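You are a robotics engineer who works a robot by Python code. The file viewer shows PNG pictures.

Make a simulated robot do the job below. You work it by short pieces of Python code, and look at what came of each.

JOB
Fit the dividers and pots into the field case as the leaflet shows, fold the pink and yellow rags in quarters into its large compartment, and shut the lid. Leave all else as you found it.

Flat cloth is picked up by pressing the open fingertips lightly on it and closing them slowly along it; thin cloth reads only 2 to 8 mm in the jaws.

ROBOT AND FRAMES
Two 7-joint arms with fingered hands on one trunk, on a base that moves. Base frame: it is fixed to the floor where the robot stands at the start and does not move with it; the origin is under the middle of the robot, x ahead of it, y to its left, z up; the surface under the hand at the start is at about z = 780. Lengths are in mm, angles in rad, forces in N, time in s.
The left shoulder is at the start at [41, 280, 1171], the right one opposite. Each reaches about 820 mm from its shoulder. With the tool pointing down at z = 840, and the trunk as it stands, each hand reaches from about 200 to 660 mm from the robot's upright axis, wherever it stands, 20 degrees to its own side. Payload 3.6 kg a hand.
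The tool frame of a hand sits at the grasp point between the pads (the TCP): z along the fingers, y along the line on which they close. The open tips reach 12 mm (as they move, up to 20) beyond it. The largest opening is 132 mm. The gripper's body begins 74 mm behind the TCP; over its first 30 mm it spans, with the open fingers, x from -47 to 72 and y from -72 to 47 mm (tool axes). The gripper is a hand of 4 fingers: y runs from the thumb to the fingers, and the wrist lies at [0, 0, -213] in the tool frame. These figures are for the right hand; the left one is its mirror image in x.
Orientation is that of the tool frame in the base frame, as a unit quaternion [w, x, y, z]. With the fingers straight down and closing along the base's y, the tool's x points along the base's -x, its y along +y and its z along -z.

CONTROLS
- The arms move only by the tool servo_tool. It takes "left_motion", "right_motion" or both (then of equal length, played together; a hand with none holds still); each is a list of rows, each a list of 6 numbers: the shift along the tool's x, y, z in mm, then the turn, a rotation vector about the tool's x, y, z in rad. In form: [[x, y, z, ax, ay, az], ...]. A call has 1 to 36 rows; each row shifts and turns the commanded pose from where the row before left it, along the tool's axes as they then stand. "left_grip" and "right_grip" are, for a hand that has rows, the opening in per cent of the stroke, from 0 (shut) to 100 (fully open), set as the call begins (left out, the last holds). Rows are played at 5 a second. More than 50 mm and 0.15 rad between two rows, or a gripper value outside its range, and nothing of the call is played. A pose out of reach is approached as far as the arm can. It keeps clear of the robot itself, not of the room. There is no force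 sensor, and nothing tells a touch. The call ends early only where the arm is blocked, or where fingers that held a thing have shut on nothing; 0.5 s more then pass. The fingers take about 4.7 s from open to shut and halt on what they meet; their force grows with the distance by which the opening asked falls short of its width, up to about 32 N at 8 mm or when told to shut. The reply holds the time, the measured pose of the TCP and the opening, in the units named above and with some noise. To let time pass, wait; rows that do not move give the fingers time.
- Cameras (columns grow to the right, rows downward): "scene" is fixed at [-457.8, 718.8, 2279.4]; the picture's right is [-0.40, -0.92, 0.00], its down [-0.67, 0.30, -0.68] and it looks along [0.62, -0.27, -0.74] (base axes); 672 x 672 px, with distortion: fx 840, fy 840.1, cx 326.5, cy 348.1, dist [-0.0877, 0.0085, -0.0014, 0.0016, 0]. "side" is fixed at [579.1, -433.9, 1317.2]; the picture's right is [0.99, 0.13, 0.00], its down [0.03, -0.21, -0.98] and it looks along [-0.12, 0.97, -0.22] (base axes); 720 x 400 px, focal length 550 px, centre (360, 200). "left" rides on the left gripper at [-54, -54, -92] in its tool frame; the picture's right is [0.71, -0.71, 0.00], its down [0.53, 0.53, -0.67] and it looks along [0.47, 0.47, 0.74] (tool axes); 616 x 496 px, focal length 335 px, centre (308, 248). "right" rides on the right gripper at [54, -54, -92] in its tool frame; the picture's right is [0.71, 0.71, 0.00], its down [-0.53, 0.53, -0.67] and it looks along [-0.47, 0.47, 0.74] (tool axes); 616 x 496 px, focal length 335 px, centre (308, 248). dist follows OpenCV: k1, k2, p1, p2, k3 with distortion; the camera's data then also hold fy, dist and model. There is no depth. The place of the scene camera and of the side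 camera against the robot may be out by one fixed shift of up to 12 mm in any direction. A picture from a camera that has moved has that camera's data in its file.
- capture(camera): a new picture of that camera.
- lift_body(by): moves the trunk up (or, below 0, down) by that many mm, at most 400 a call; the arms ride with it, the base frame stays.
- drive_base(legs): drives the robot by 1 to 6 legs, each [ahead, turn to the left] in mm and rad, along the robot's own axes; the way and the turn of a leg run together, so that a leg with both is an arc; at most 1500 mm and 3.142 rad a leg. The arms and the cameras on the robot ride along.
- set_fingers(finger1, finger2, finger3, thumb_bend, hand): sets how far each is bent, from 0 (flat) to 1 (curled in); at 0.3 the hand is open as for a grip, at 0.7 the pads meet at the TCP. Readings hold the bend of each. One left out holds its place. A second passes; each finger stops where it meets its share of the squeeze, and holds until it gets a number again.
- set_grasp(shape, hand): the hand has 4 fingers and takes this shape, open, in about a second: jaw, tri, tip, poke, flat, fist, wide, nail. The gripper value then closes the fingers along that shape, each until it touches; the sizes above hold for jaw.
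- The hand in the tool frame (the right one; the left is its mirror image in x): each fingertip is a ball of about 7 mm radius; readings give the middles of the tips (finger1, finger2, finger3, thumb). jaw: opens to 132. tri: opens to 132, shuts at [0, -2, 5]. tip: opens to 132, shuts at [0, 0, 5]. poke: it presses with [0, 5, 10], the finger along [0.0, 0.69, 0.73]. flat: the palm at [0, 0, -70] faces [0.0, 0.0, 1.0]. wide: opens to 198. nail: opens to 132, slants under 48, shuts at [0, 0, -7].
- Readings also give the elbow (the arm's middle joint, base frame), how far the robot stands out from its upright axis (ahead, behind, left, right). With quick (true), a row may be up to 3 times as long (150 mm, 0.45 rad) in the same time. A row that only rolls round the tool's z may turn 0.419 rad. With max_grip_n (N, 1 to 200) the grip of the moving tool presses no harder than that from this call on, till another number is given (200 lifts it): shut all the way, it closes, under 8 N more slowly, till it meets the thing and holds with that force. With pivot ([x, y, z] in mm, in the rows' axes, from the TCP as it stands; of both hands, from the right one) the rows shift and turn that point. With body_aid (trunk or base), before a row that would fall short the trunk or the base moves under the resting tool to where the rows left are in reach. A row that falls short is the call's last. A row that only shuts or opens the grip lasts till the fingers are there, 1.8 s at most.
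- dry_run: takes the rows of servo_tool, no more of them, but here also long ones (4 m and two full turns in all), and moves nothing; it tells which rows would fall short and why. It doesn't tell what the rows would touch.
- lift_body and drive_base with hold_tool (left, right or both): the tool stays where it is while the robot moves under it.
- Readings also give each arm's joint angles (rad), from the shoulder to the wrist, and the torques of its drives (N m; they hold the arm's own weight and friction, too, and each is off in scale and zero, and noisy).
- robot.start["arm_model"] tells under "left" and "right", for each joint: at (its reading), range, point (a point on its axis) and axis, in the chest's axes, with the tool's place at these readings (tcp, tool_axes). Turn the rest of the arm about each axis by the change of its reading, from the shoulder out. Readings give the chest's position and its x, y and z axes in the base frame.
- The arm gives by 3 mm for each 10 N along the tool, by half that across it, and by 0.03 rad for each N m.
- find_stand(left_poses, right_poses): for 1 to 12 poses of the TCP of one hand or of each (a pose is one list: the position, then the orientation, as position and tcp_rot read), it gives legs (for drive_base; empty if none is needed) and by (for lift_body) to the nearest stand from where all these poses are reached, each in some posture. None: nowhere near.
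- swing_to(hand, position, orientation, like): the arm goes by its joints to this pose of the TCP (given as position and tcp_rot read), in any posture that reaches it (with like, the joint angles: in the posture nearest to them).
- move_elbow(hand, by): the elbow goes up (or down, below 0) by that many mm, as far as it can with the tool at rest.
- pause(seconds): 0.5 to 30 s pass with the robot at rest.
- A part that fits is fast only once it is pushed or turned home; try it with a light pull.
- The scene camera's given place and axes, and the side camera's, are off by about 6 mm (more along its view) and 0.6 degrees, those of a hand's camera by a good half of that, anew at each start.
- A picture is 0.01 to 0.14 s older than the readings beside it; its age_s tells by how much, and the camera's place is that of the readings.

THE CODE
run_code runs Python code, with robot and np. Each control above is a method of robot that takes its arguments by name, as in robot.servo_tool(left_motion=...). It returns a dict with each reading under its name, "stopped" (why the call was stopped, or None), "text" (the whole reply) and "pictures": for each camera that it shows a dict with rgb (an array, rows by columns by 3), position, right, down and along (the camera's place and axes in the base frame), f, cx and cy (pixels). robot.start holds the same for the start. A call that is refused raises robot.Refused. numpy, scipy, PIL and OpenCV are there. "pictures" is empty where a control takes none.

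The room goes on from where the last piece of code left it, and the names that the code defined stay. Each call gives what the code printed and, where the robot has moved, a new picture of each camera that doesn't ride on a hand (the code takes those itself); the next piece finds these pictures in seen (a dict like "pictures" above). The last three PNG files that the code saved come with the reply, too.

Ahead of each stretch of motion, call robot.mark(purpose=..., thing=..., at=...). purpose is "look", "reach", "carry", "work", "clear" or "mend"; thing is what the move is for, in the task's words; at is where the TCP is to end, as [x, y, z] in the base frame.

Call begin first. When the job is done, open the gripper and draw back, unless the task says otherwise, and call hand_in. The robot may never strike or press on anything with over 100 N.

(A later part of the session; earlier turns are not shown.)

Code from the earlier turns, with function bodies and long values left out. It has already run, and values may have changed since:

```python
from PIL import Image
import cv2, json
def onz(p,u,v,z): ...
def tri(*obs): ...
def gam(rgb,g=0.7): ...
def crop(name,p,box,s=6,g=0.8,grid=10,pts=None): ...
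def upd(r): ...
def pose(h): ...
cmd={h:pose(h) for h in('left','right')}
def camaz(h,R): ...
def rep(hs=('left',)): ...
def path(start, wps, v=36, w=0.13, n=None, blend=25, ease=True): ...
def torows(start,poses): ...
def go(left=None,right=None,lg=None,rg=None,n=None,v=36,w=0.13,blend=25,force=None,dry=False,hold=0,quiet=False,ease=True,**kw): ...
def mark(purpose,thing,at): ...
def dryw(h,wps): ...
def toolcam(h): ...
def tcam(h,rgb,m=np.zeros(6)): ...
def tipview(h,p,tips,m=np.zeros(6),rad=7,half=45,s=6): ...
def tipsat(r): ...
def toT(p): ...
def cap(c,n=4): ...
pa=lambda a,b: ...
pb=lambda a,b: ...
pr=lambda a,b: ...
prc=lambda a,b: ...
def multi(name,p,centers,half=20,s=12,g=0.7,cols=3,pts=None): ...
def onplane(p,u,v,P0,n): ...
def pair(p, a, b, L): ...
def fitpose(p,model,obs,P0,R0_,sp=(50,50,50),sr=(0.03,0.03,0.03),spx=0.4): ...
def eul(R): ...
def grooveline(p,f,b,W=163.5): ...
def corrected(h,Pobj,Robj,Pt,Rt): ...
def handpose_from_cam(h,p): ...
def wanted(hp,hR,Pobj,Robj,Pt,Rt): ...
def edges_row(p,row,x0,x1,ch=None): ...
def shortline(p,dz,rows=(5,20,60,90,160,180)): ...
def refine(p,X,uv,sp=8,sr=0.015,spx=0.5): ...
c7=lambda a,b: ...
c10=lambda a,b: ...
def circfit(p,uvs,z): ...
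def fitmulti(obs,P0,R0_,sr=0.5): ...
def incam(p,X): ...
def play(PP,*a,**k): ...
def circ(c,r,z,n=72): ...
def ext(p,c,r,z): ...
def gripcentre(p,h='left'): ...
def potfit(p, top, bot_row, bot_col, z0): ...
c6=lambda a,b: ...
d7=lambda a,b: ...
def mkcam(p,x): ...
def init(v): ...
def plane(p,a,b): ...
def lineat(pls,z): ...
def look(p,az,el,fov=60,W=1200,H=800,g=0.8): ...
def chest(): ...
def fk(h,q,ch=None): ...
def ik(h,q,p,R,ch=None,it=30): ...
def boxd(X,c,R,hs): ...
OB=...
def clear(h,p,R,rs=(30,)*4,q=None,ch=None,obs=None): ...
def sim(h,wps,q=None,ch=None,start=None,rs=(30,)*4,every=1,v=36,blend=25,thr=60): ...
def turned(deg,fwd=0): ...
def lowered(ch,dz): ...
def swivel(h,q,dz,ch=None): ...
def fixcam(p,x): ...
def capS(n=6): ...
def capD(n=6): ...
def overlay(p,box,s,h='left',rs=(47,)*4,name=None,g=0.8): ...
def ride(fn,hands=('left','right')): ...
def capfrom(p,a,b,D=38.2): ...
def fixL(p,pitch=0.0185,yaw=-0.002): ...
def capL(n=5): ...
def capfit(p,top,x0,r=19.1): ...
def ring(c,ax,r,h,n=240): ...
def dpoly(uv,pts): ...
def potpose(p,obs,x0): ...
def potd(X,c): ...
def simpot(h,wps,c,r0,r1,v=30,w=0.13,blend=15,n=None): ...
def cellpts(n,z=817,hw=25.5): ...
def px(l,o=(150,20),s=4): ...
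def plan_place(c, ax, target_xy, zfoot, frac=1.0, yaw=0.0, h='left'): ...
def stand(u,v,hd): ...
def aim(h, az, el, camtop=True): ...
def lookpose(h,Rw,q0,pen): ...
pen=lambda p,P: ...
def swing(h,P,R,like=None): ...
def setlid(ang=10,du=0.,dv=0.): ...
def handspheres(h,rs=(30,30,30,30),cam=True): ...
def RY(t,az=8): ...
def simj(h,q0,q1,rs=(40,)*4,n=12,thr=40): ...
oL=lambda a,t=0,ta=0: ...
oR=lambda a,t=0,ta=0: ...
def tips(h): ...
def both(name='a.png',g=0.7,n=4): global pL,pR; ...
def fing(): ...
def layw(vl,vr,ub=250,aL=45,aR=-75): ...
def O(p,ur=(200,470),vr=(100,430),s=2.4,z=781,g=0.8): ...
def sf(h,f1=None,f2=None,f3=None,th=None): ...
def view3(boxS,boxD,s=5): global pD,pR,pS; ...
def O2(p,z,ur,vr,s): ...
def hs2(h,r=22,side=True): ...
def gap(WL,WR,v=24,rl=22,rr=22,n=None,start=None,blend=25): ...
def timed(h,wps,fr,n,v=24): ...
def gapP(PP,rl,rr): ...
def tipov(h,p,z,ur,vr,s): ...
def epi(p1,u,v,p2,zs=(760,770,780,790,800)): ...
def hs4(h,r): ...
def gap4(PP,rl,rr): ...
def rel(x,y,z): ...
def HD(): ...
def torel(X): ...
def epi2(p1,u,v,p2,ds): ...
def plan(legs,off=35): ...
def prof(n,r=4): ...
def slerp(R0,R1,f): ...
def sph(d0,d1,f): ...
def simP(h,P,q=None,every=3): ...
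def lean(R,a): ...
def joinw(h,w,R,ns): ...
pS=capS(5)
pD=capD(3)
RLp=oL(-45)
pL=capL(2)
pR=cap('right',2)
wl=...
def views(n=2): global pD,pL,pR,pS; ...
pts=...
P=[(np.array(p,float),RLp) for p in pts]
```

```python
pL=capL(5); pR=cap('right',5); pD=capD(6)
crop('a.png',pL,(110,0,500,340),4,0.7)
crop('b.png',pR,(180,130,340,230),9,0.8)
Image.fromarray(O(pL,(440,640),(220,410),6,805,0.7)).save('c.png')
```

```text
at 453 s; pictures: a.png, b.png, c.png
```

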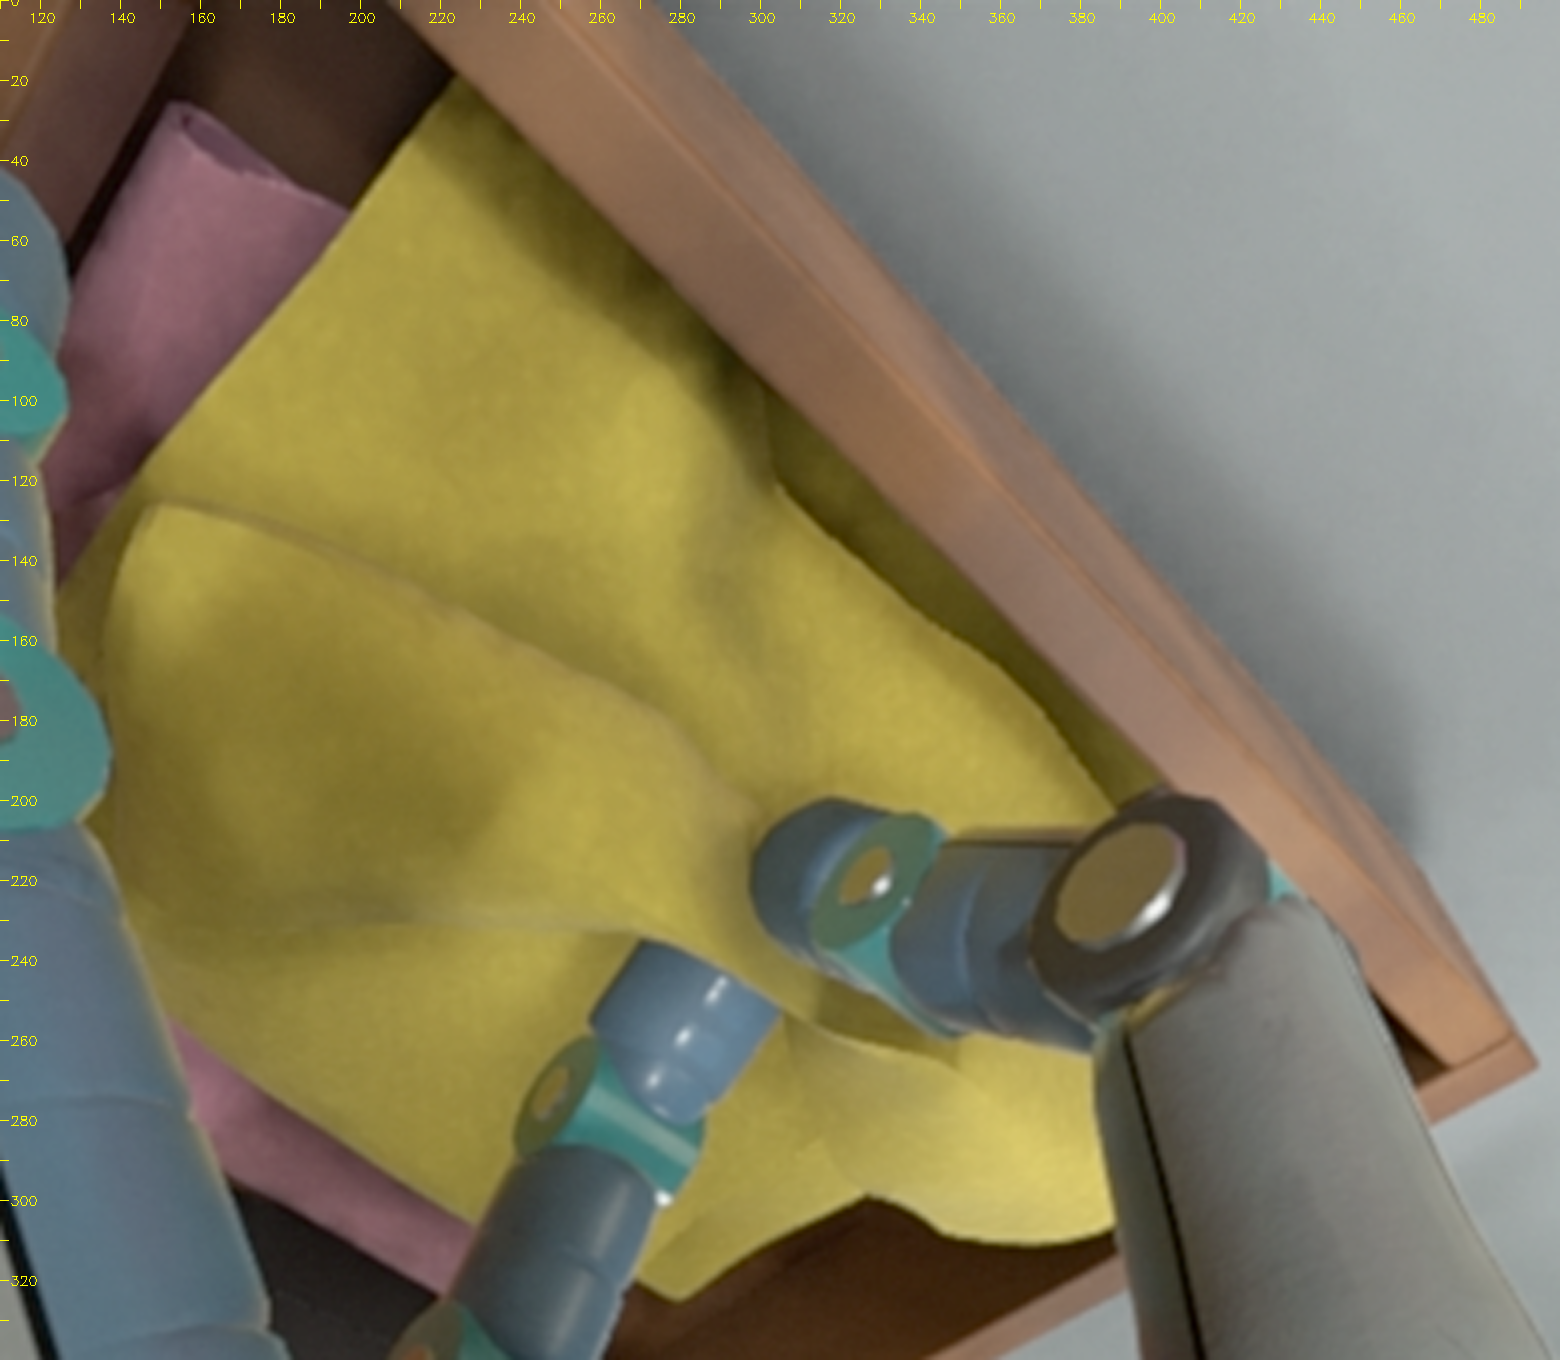

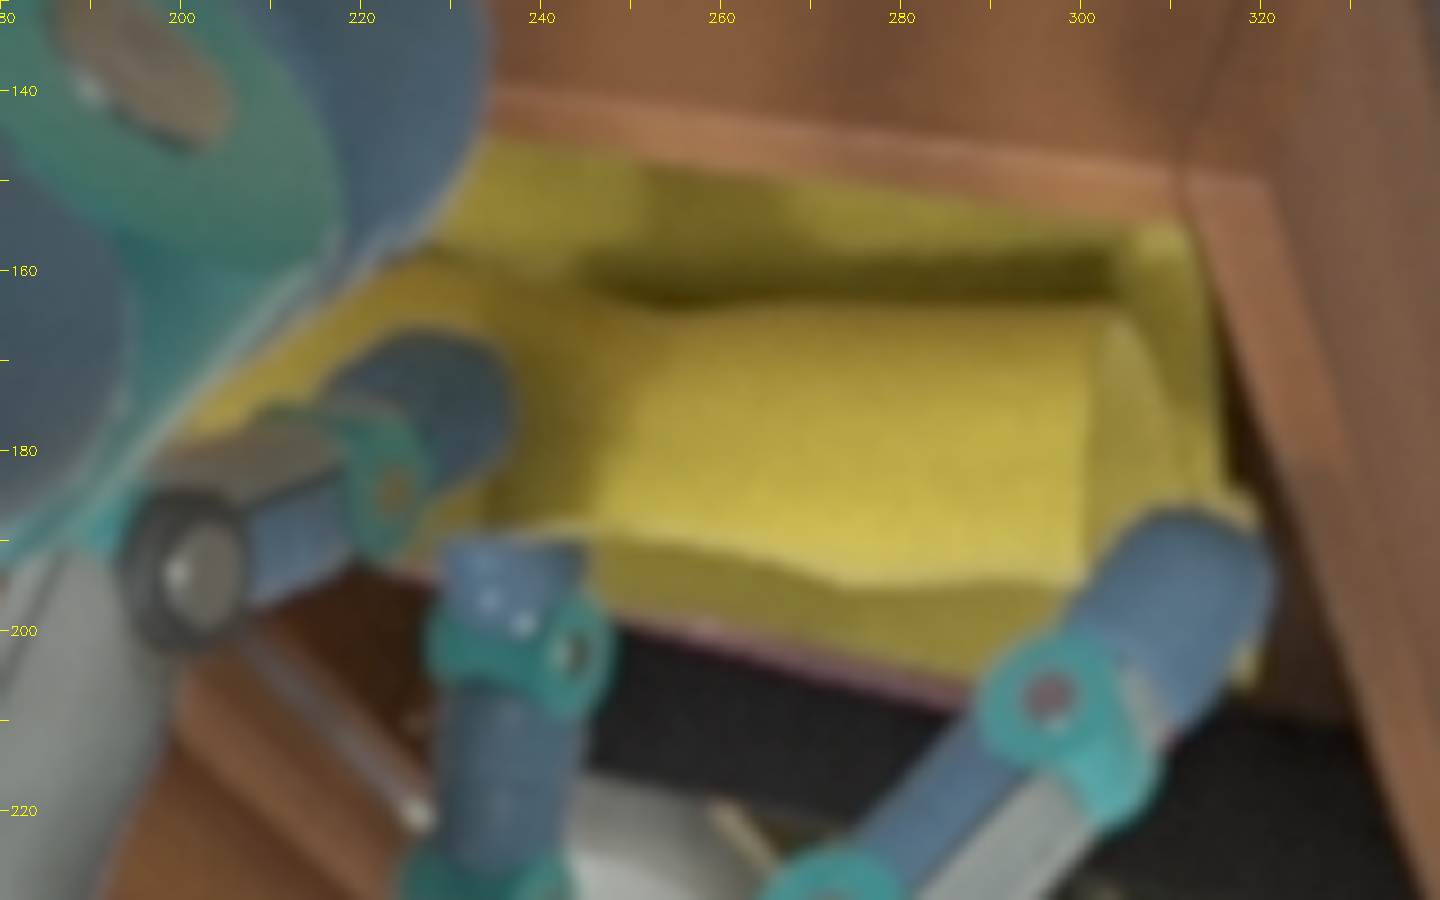

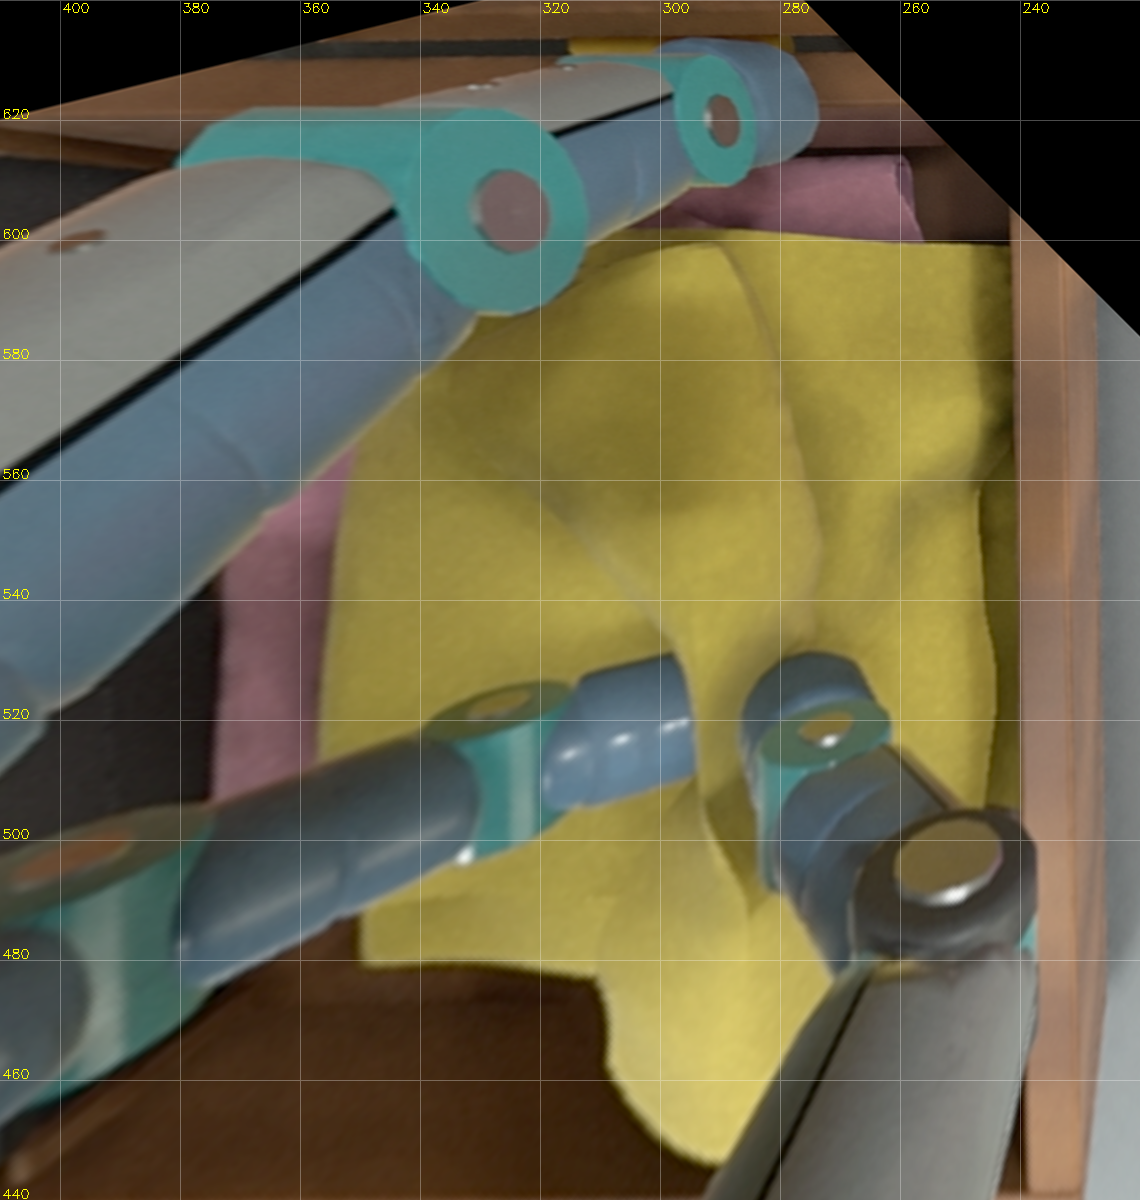

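```python
Rt=oL(-45,26,90)
P=path(cmd['left'],[((536,250,837),Rt)],n=5)
ql=simP('left',P,every=2); gap4({'left':P,'right':[cmd['right']]*len(P)},78,43)
r=robot.dry_run(left_motion=torows(cmd['left'],P)); print(r['text'])
if 'every row is in reach' in r['text']:
    r=play({'left':P}); views(3)
    crop('c.png',pR,(180,130,340,230),9,0.8); print(tips('left').round(1))
```

```text
l 0 [536. 265. 840.] elb [ 324.  437. 1122.] [1.42, 0.29, -1.44, 1.06, -1.68, 1.38, -0.74] e0.000 {'table': (49, 'hand27'), 'case': (7, 'hand27'), 'lidR': (44, 'hand49')}
l 2 [536. 256. 838.] elb [ 329.  381. 1125.] [1.48, 0.12, -1.54, 0.89, -1.73, 1.49, -0.7] e0.000 {'table': (45, 'hand27'), 'case': (3, 'hand27'), 'lidR': (48, 'hand6')}
l 4 [536. 250. 837.] elb [ 322.  330. 1118.] [1.51, -0.05, -1.61, 0.69, -1.77, 1.57, -0.73] e0.000 {'table': (43, 'hand27'), 'case': (0, 'hand27'), 'lidR': (47, 'hand6')}
[93, 83, 71, 61, 57]
every row is in reach
left fingertips at the last pose, as now bent (base frame): [[490.0, 446.0, 835.0], [413.0, 429.0, 838.0], [343.0, 393.0, 834.0], [418.0, 415.0, 832.0]]
left T [535.6 250.  836.5] az -41.7 z [0.0, 0.435, -0.9] w 63.5 err [-0.4 -0.  -0.5] 0.007 j [1.51, -0.04, -1.61, 0.71, -1.76, 1.58, -0.71] elb [ 323.4  332.7 1120. ]
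t 454.8 stopped None
[[612.7 251.2 835. ]
 [535.5 260.5 837.5]
 [457.6 250.4 833.6]
 [536.  247.4 832.4]]
at 455 s; pictures: scene, side, a.png, b.png, c.png
```

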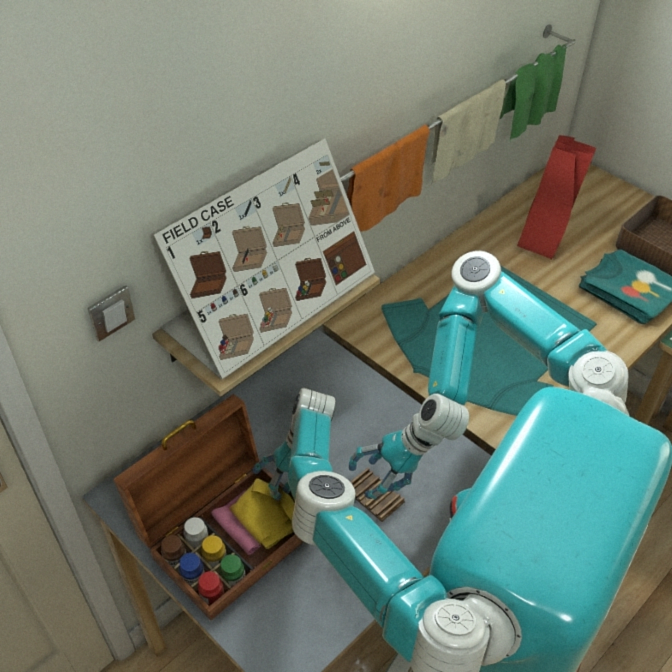

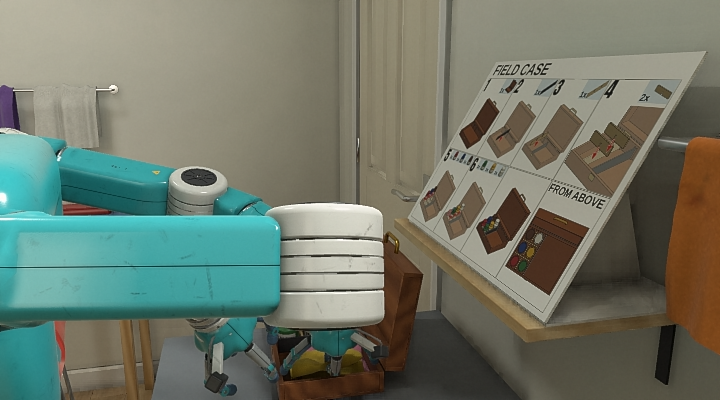

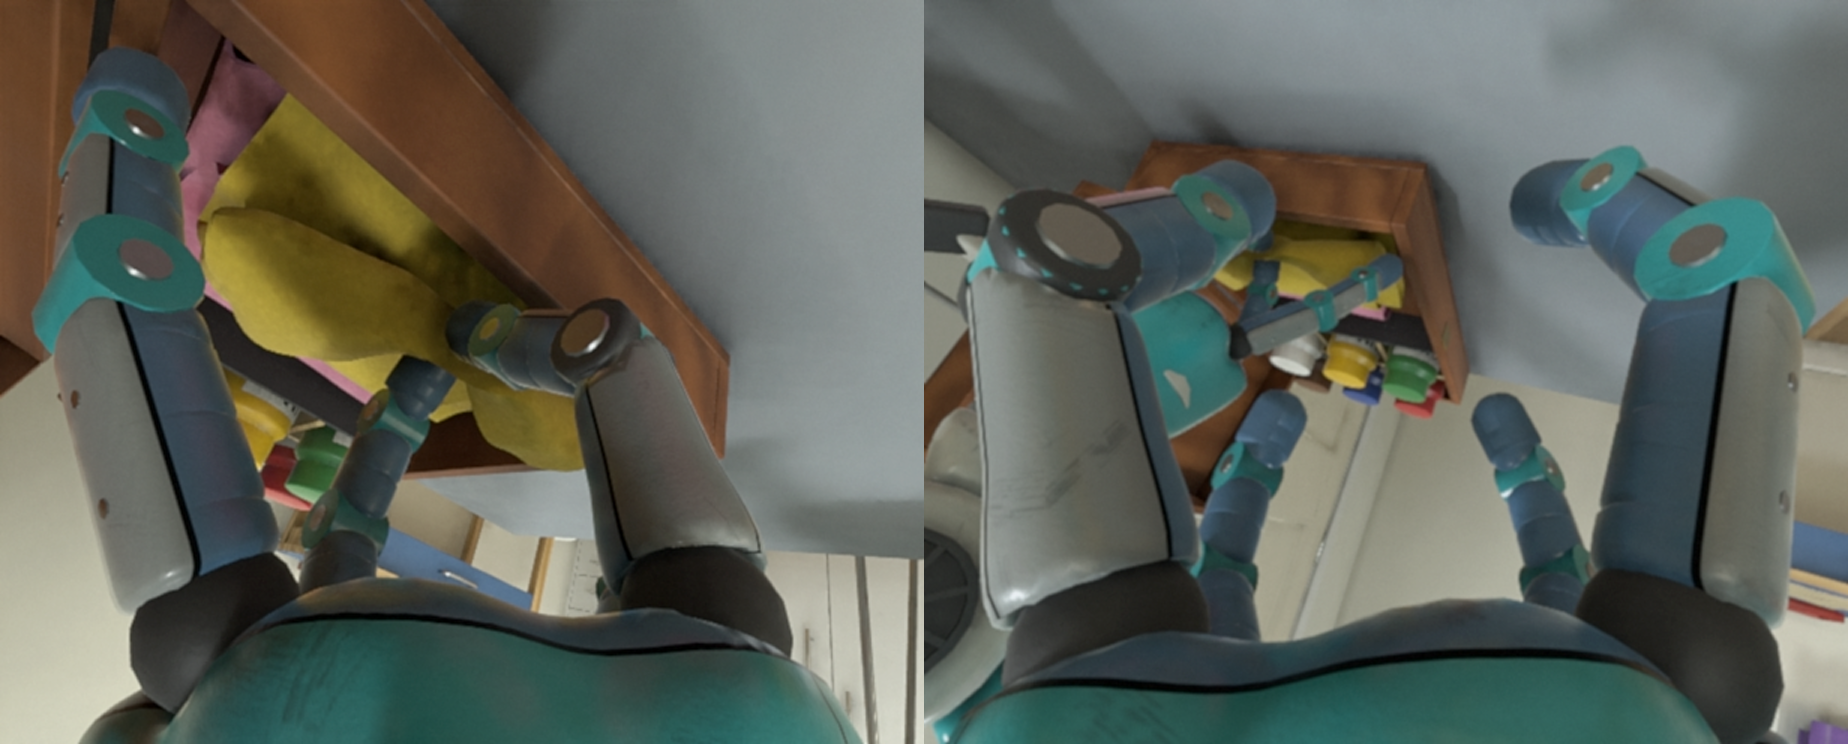

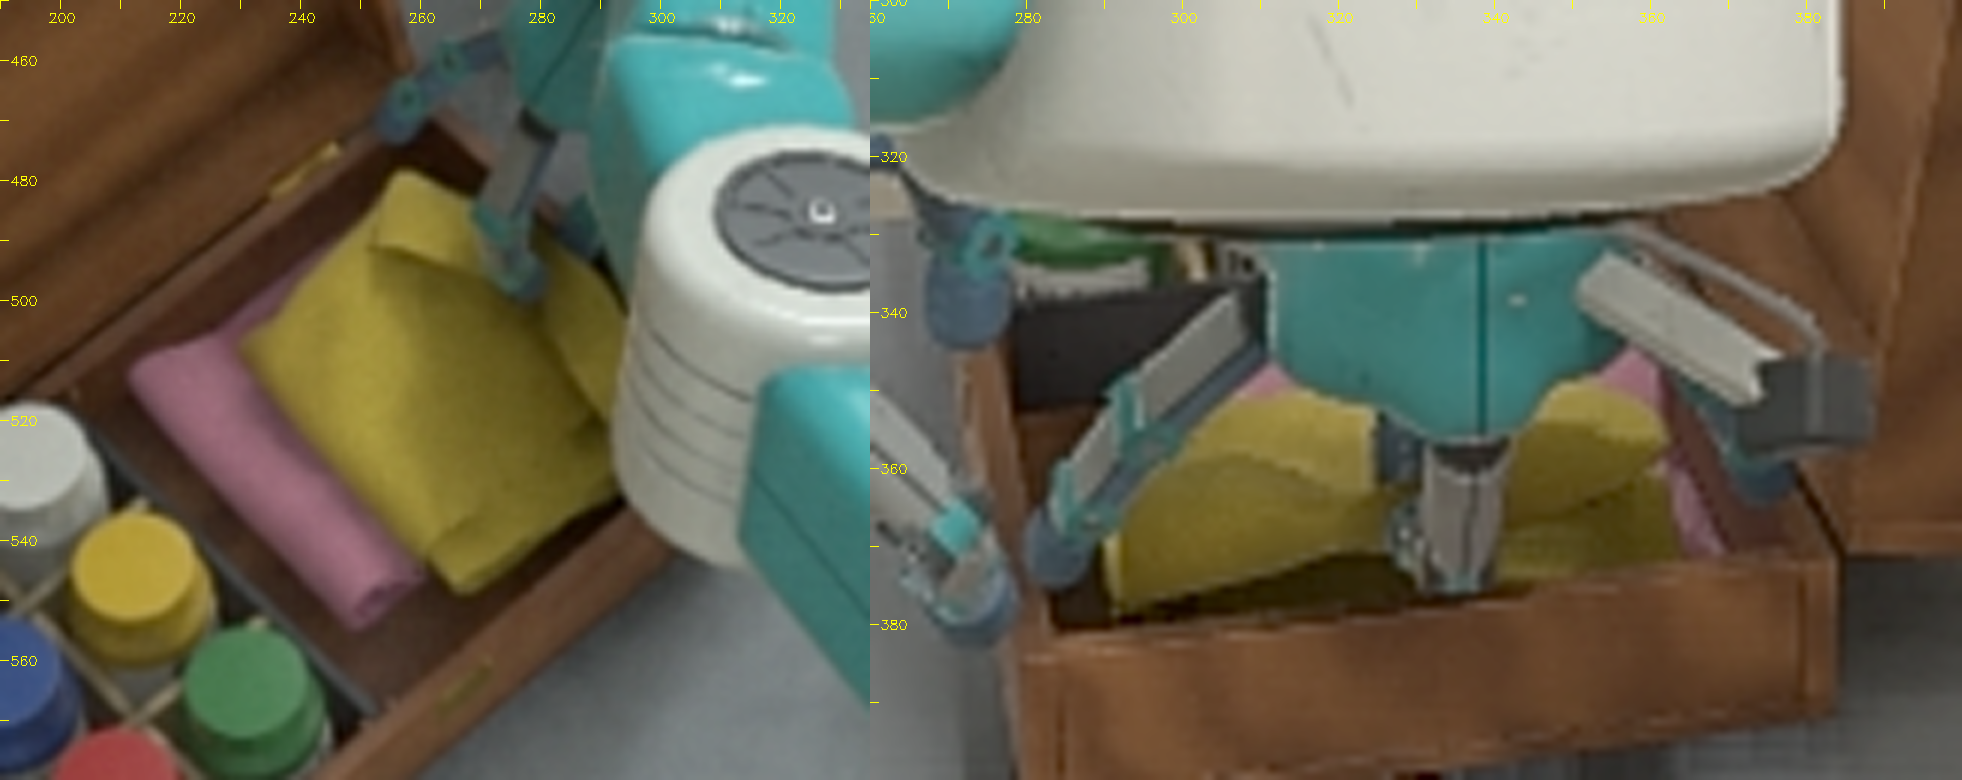

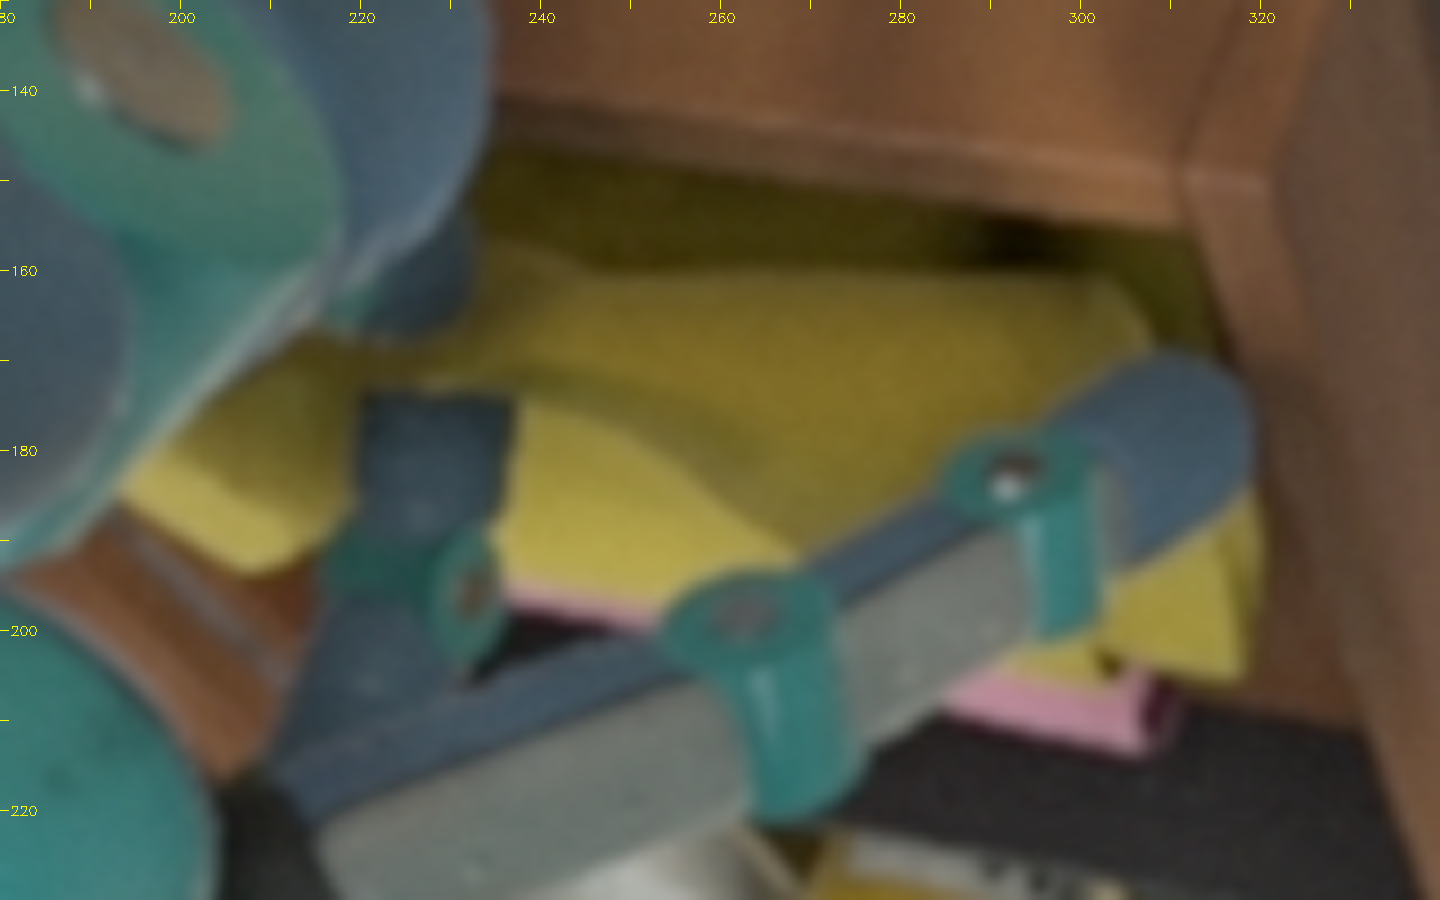

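```python
mark('clear','yellow rag',(536,250,885))
sf('left',None,0.57,None,0.68)
print(tips('left').round(1))
P=path(cmd['left'],[((536,241,846),Rt),((536,246,882),oL(-45,16,90))],v=14,blend=6)
r=play({'left':P}); views(4)
Image.fromarray(O(pS,(430,650),(210,430),5,805)).save('c.png'); print(tips('left').round(1))
```

```text
left [0.25, 0.57, 0.25, 0.68] [[-77.1, 0.0, 1.9], [-0.2, 28.3, 4.5], [78.0, -0.4, 2.8], [-0.2, -9.9, 4.3]] 64.0 fingers None t 455.8
[[612.5 251.2 834.8]
 [535.4 277.4 844.6]
 [457.4 250.4 833.4]
 [535.6 242.9 828.1]]
left T [535.4 246.5 882.3] az -43.6 z [-0.004, 0.276, -0.961] w 64.0 err [-0.6  0.5  0.3] 0.005 j [1.56, 0.15, -1.5, 0.96, -1.68, 1.56, -0.68] elb [ 332.6  384.2 1152.1]
t 457.3 stopped None
[[612.5 247.3 880.2]
 [535.7 276.6 885.6]
 [457.4 246.5 879.7]
 [535.6 238.1 875.4]]
at 457 s; pictures: scene, side, a.png, b.png, c.png
```

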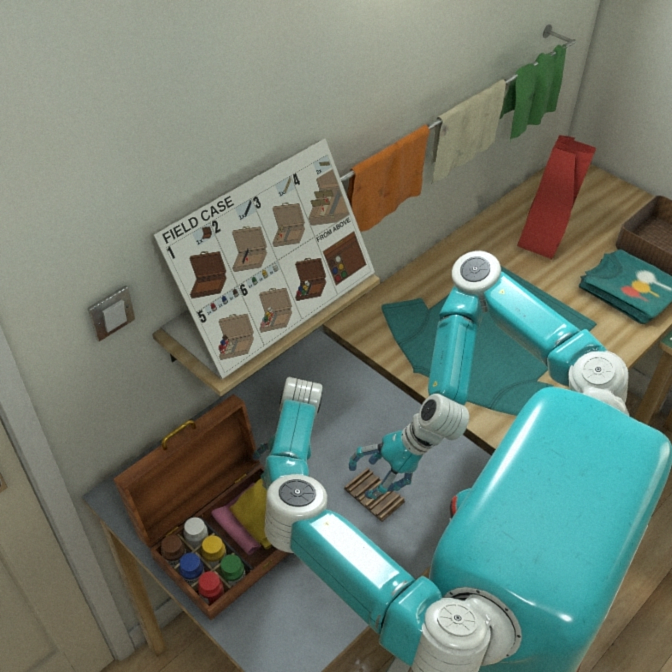

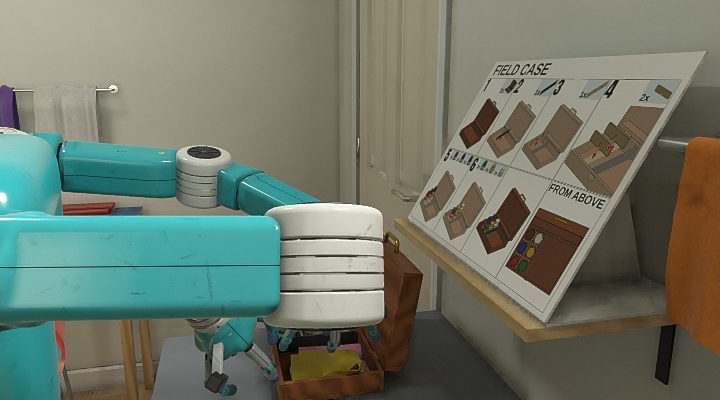

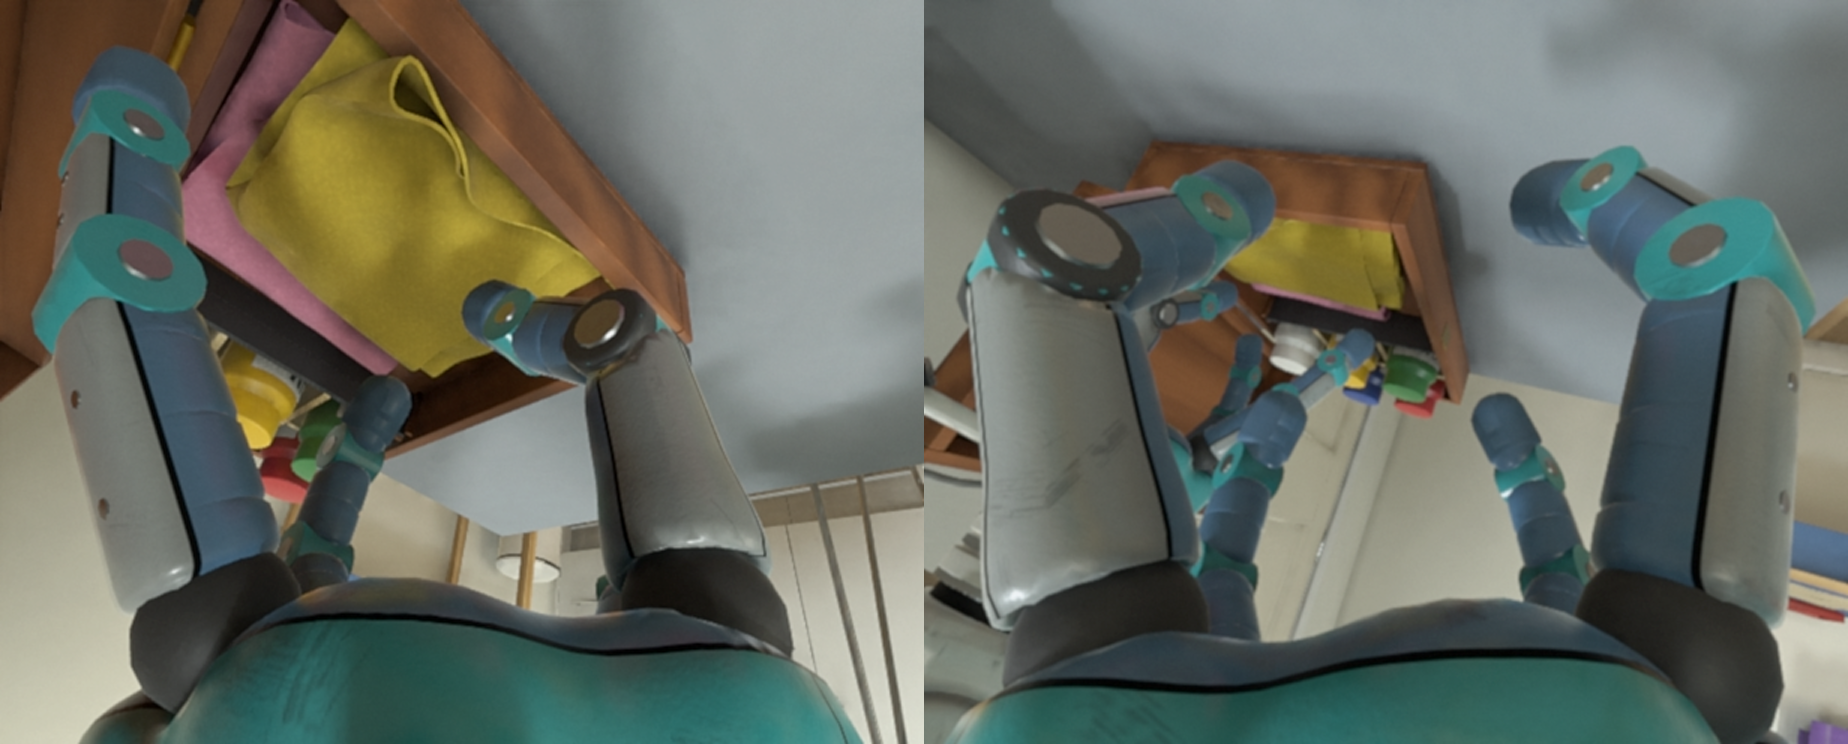

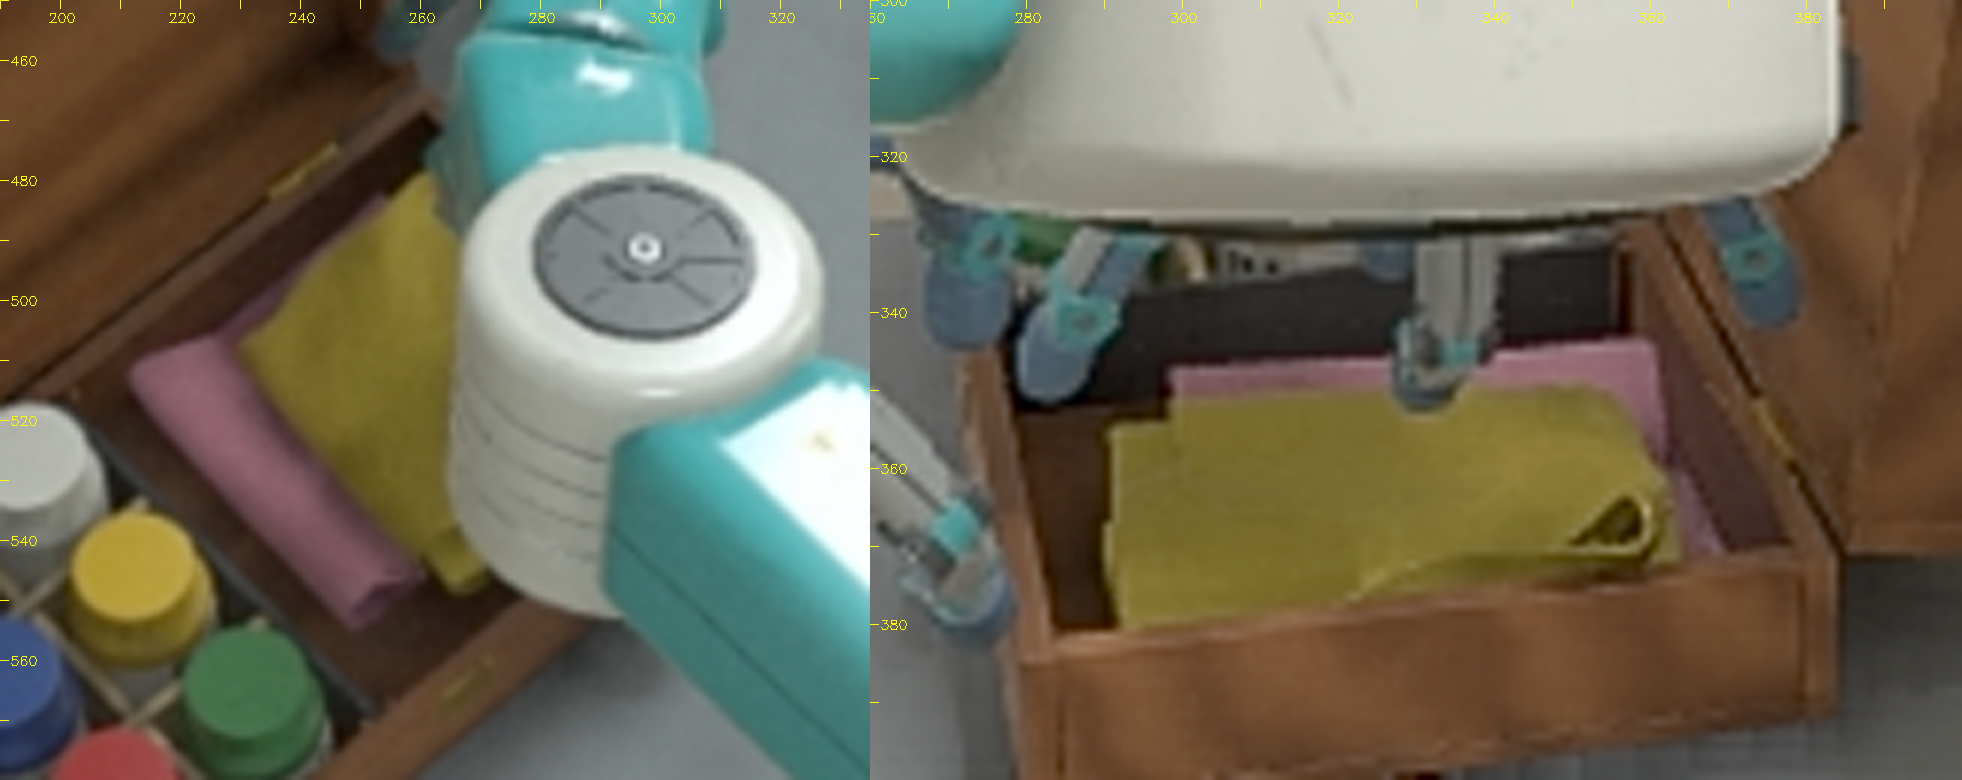

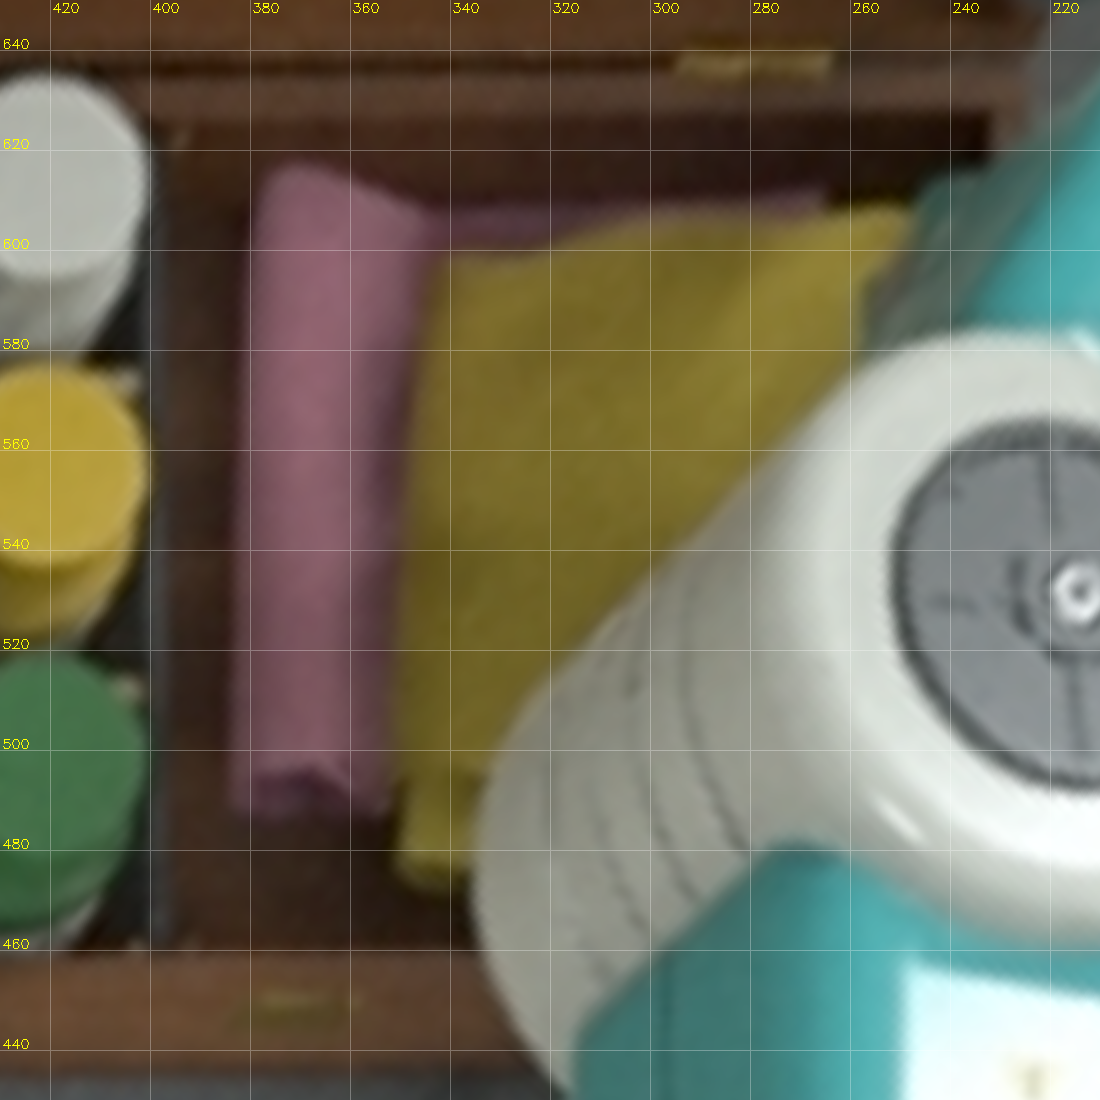

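```python
pL=capL(6); pD=capD(8)
crop('a.png',pL,(120,0,440,280),4.5,0.7)
print('loop top',tri((pL,272,39),(pD,357,362)),tri((pL,270,45),(pD,358,364)))
print('loop low',tri((pL,296,75),(pD,358,371)))
print('mid',tri((pL,311,128),(pD,334,372)))
Image.fromarray(O(pL,(440,640),(220,410),5,805,0.7)).save('c.png')
print({k:(np.round(v[0],1).tolist(),np.round(v[2],1).tolist()) for k,v in OB.items()})
```

```text
loop top (array([580.9, 223.4, 848. ]), [4.2, 4.2]) (array([581.7, 227.3, 842.4]), [2.4, 2.4])
loop low (array([574.8, 229.1, 832.1]), [5.2, 5.2])
mid (array([544. , 254.6, 816.2]), [2.2, 2.2])
{'handle': ([682.0, 377.5, 1010.0], [4, 39, 13]), 'shelf': ([762, 66, 1073], [100.0, 222.0, 7.0]), 'wall': ([955, 200, 1000], [100.0, 2000.0, 1000.0]), 'table': ([542, 188, 679], [312.0, 350.0, 100.0]), 'case': ([535.5, 375.3, 800.0], [89.0, 144.5, 21.5]), 'leaflet': ([754, 56, 1215], [3.0, 211.0, 152.0]), 'bracket': ([775, 250, 1058], [80, 12, 8]), 'lidP': ([674.5, 377.9, 905.5], [3.2, 145.0, 89.5]), 'lidL': ([657.3, 518.6, 908.1], [17.5, 4.0, 89.5]), 'lidR': ([662.7, 236.6, 908.1], [17.5, 4.0, 89.5]), 'lidT': ([674.8, 377.9, 992.3], [17.5, 145.0, 4.0]), 'lidB': ([645.1, 377.3, 823.9], [17.5, 145.0, 4.0])}
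at 457 s; pictures: a.png, c.png
```

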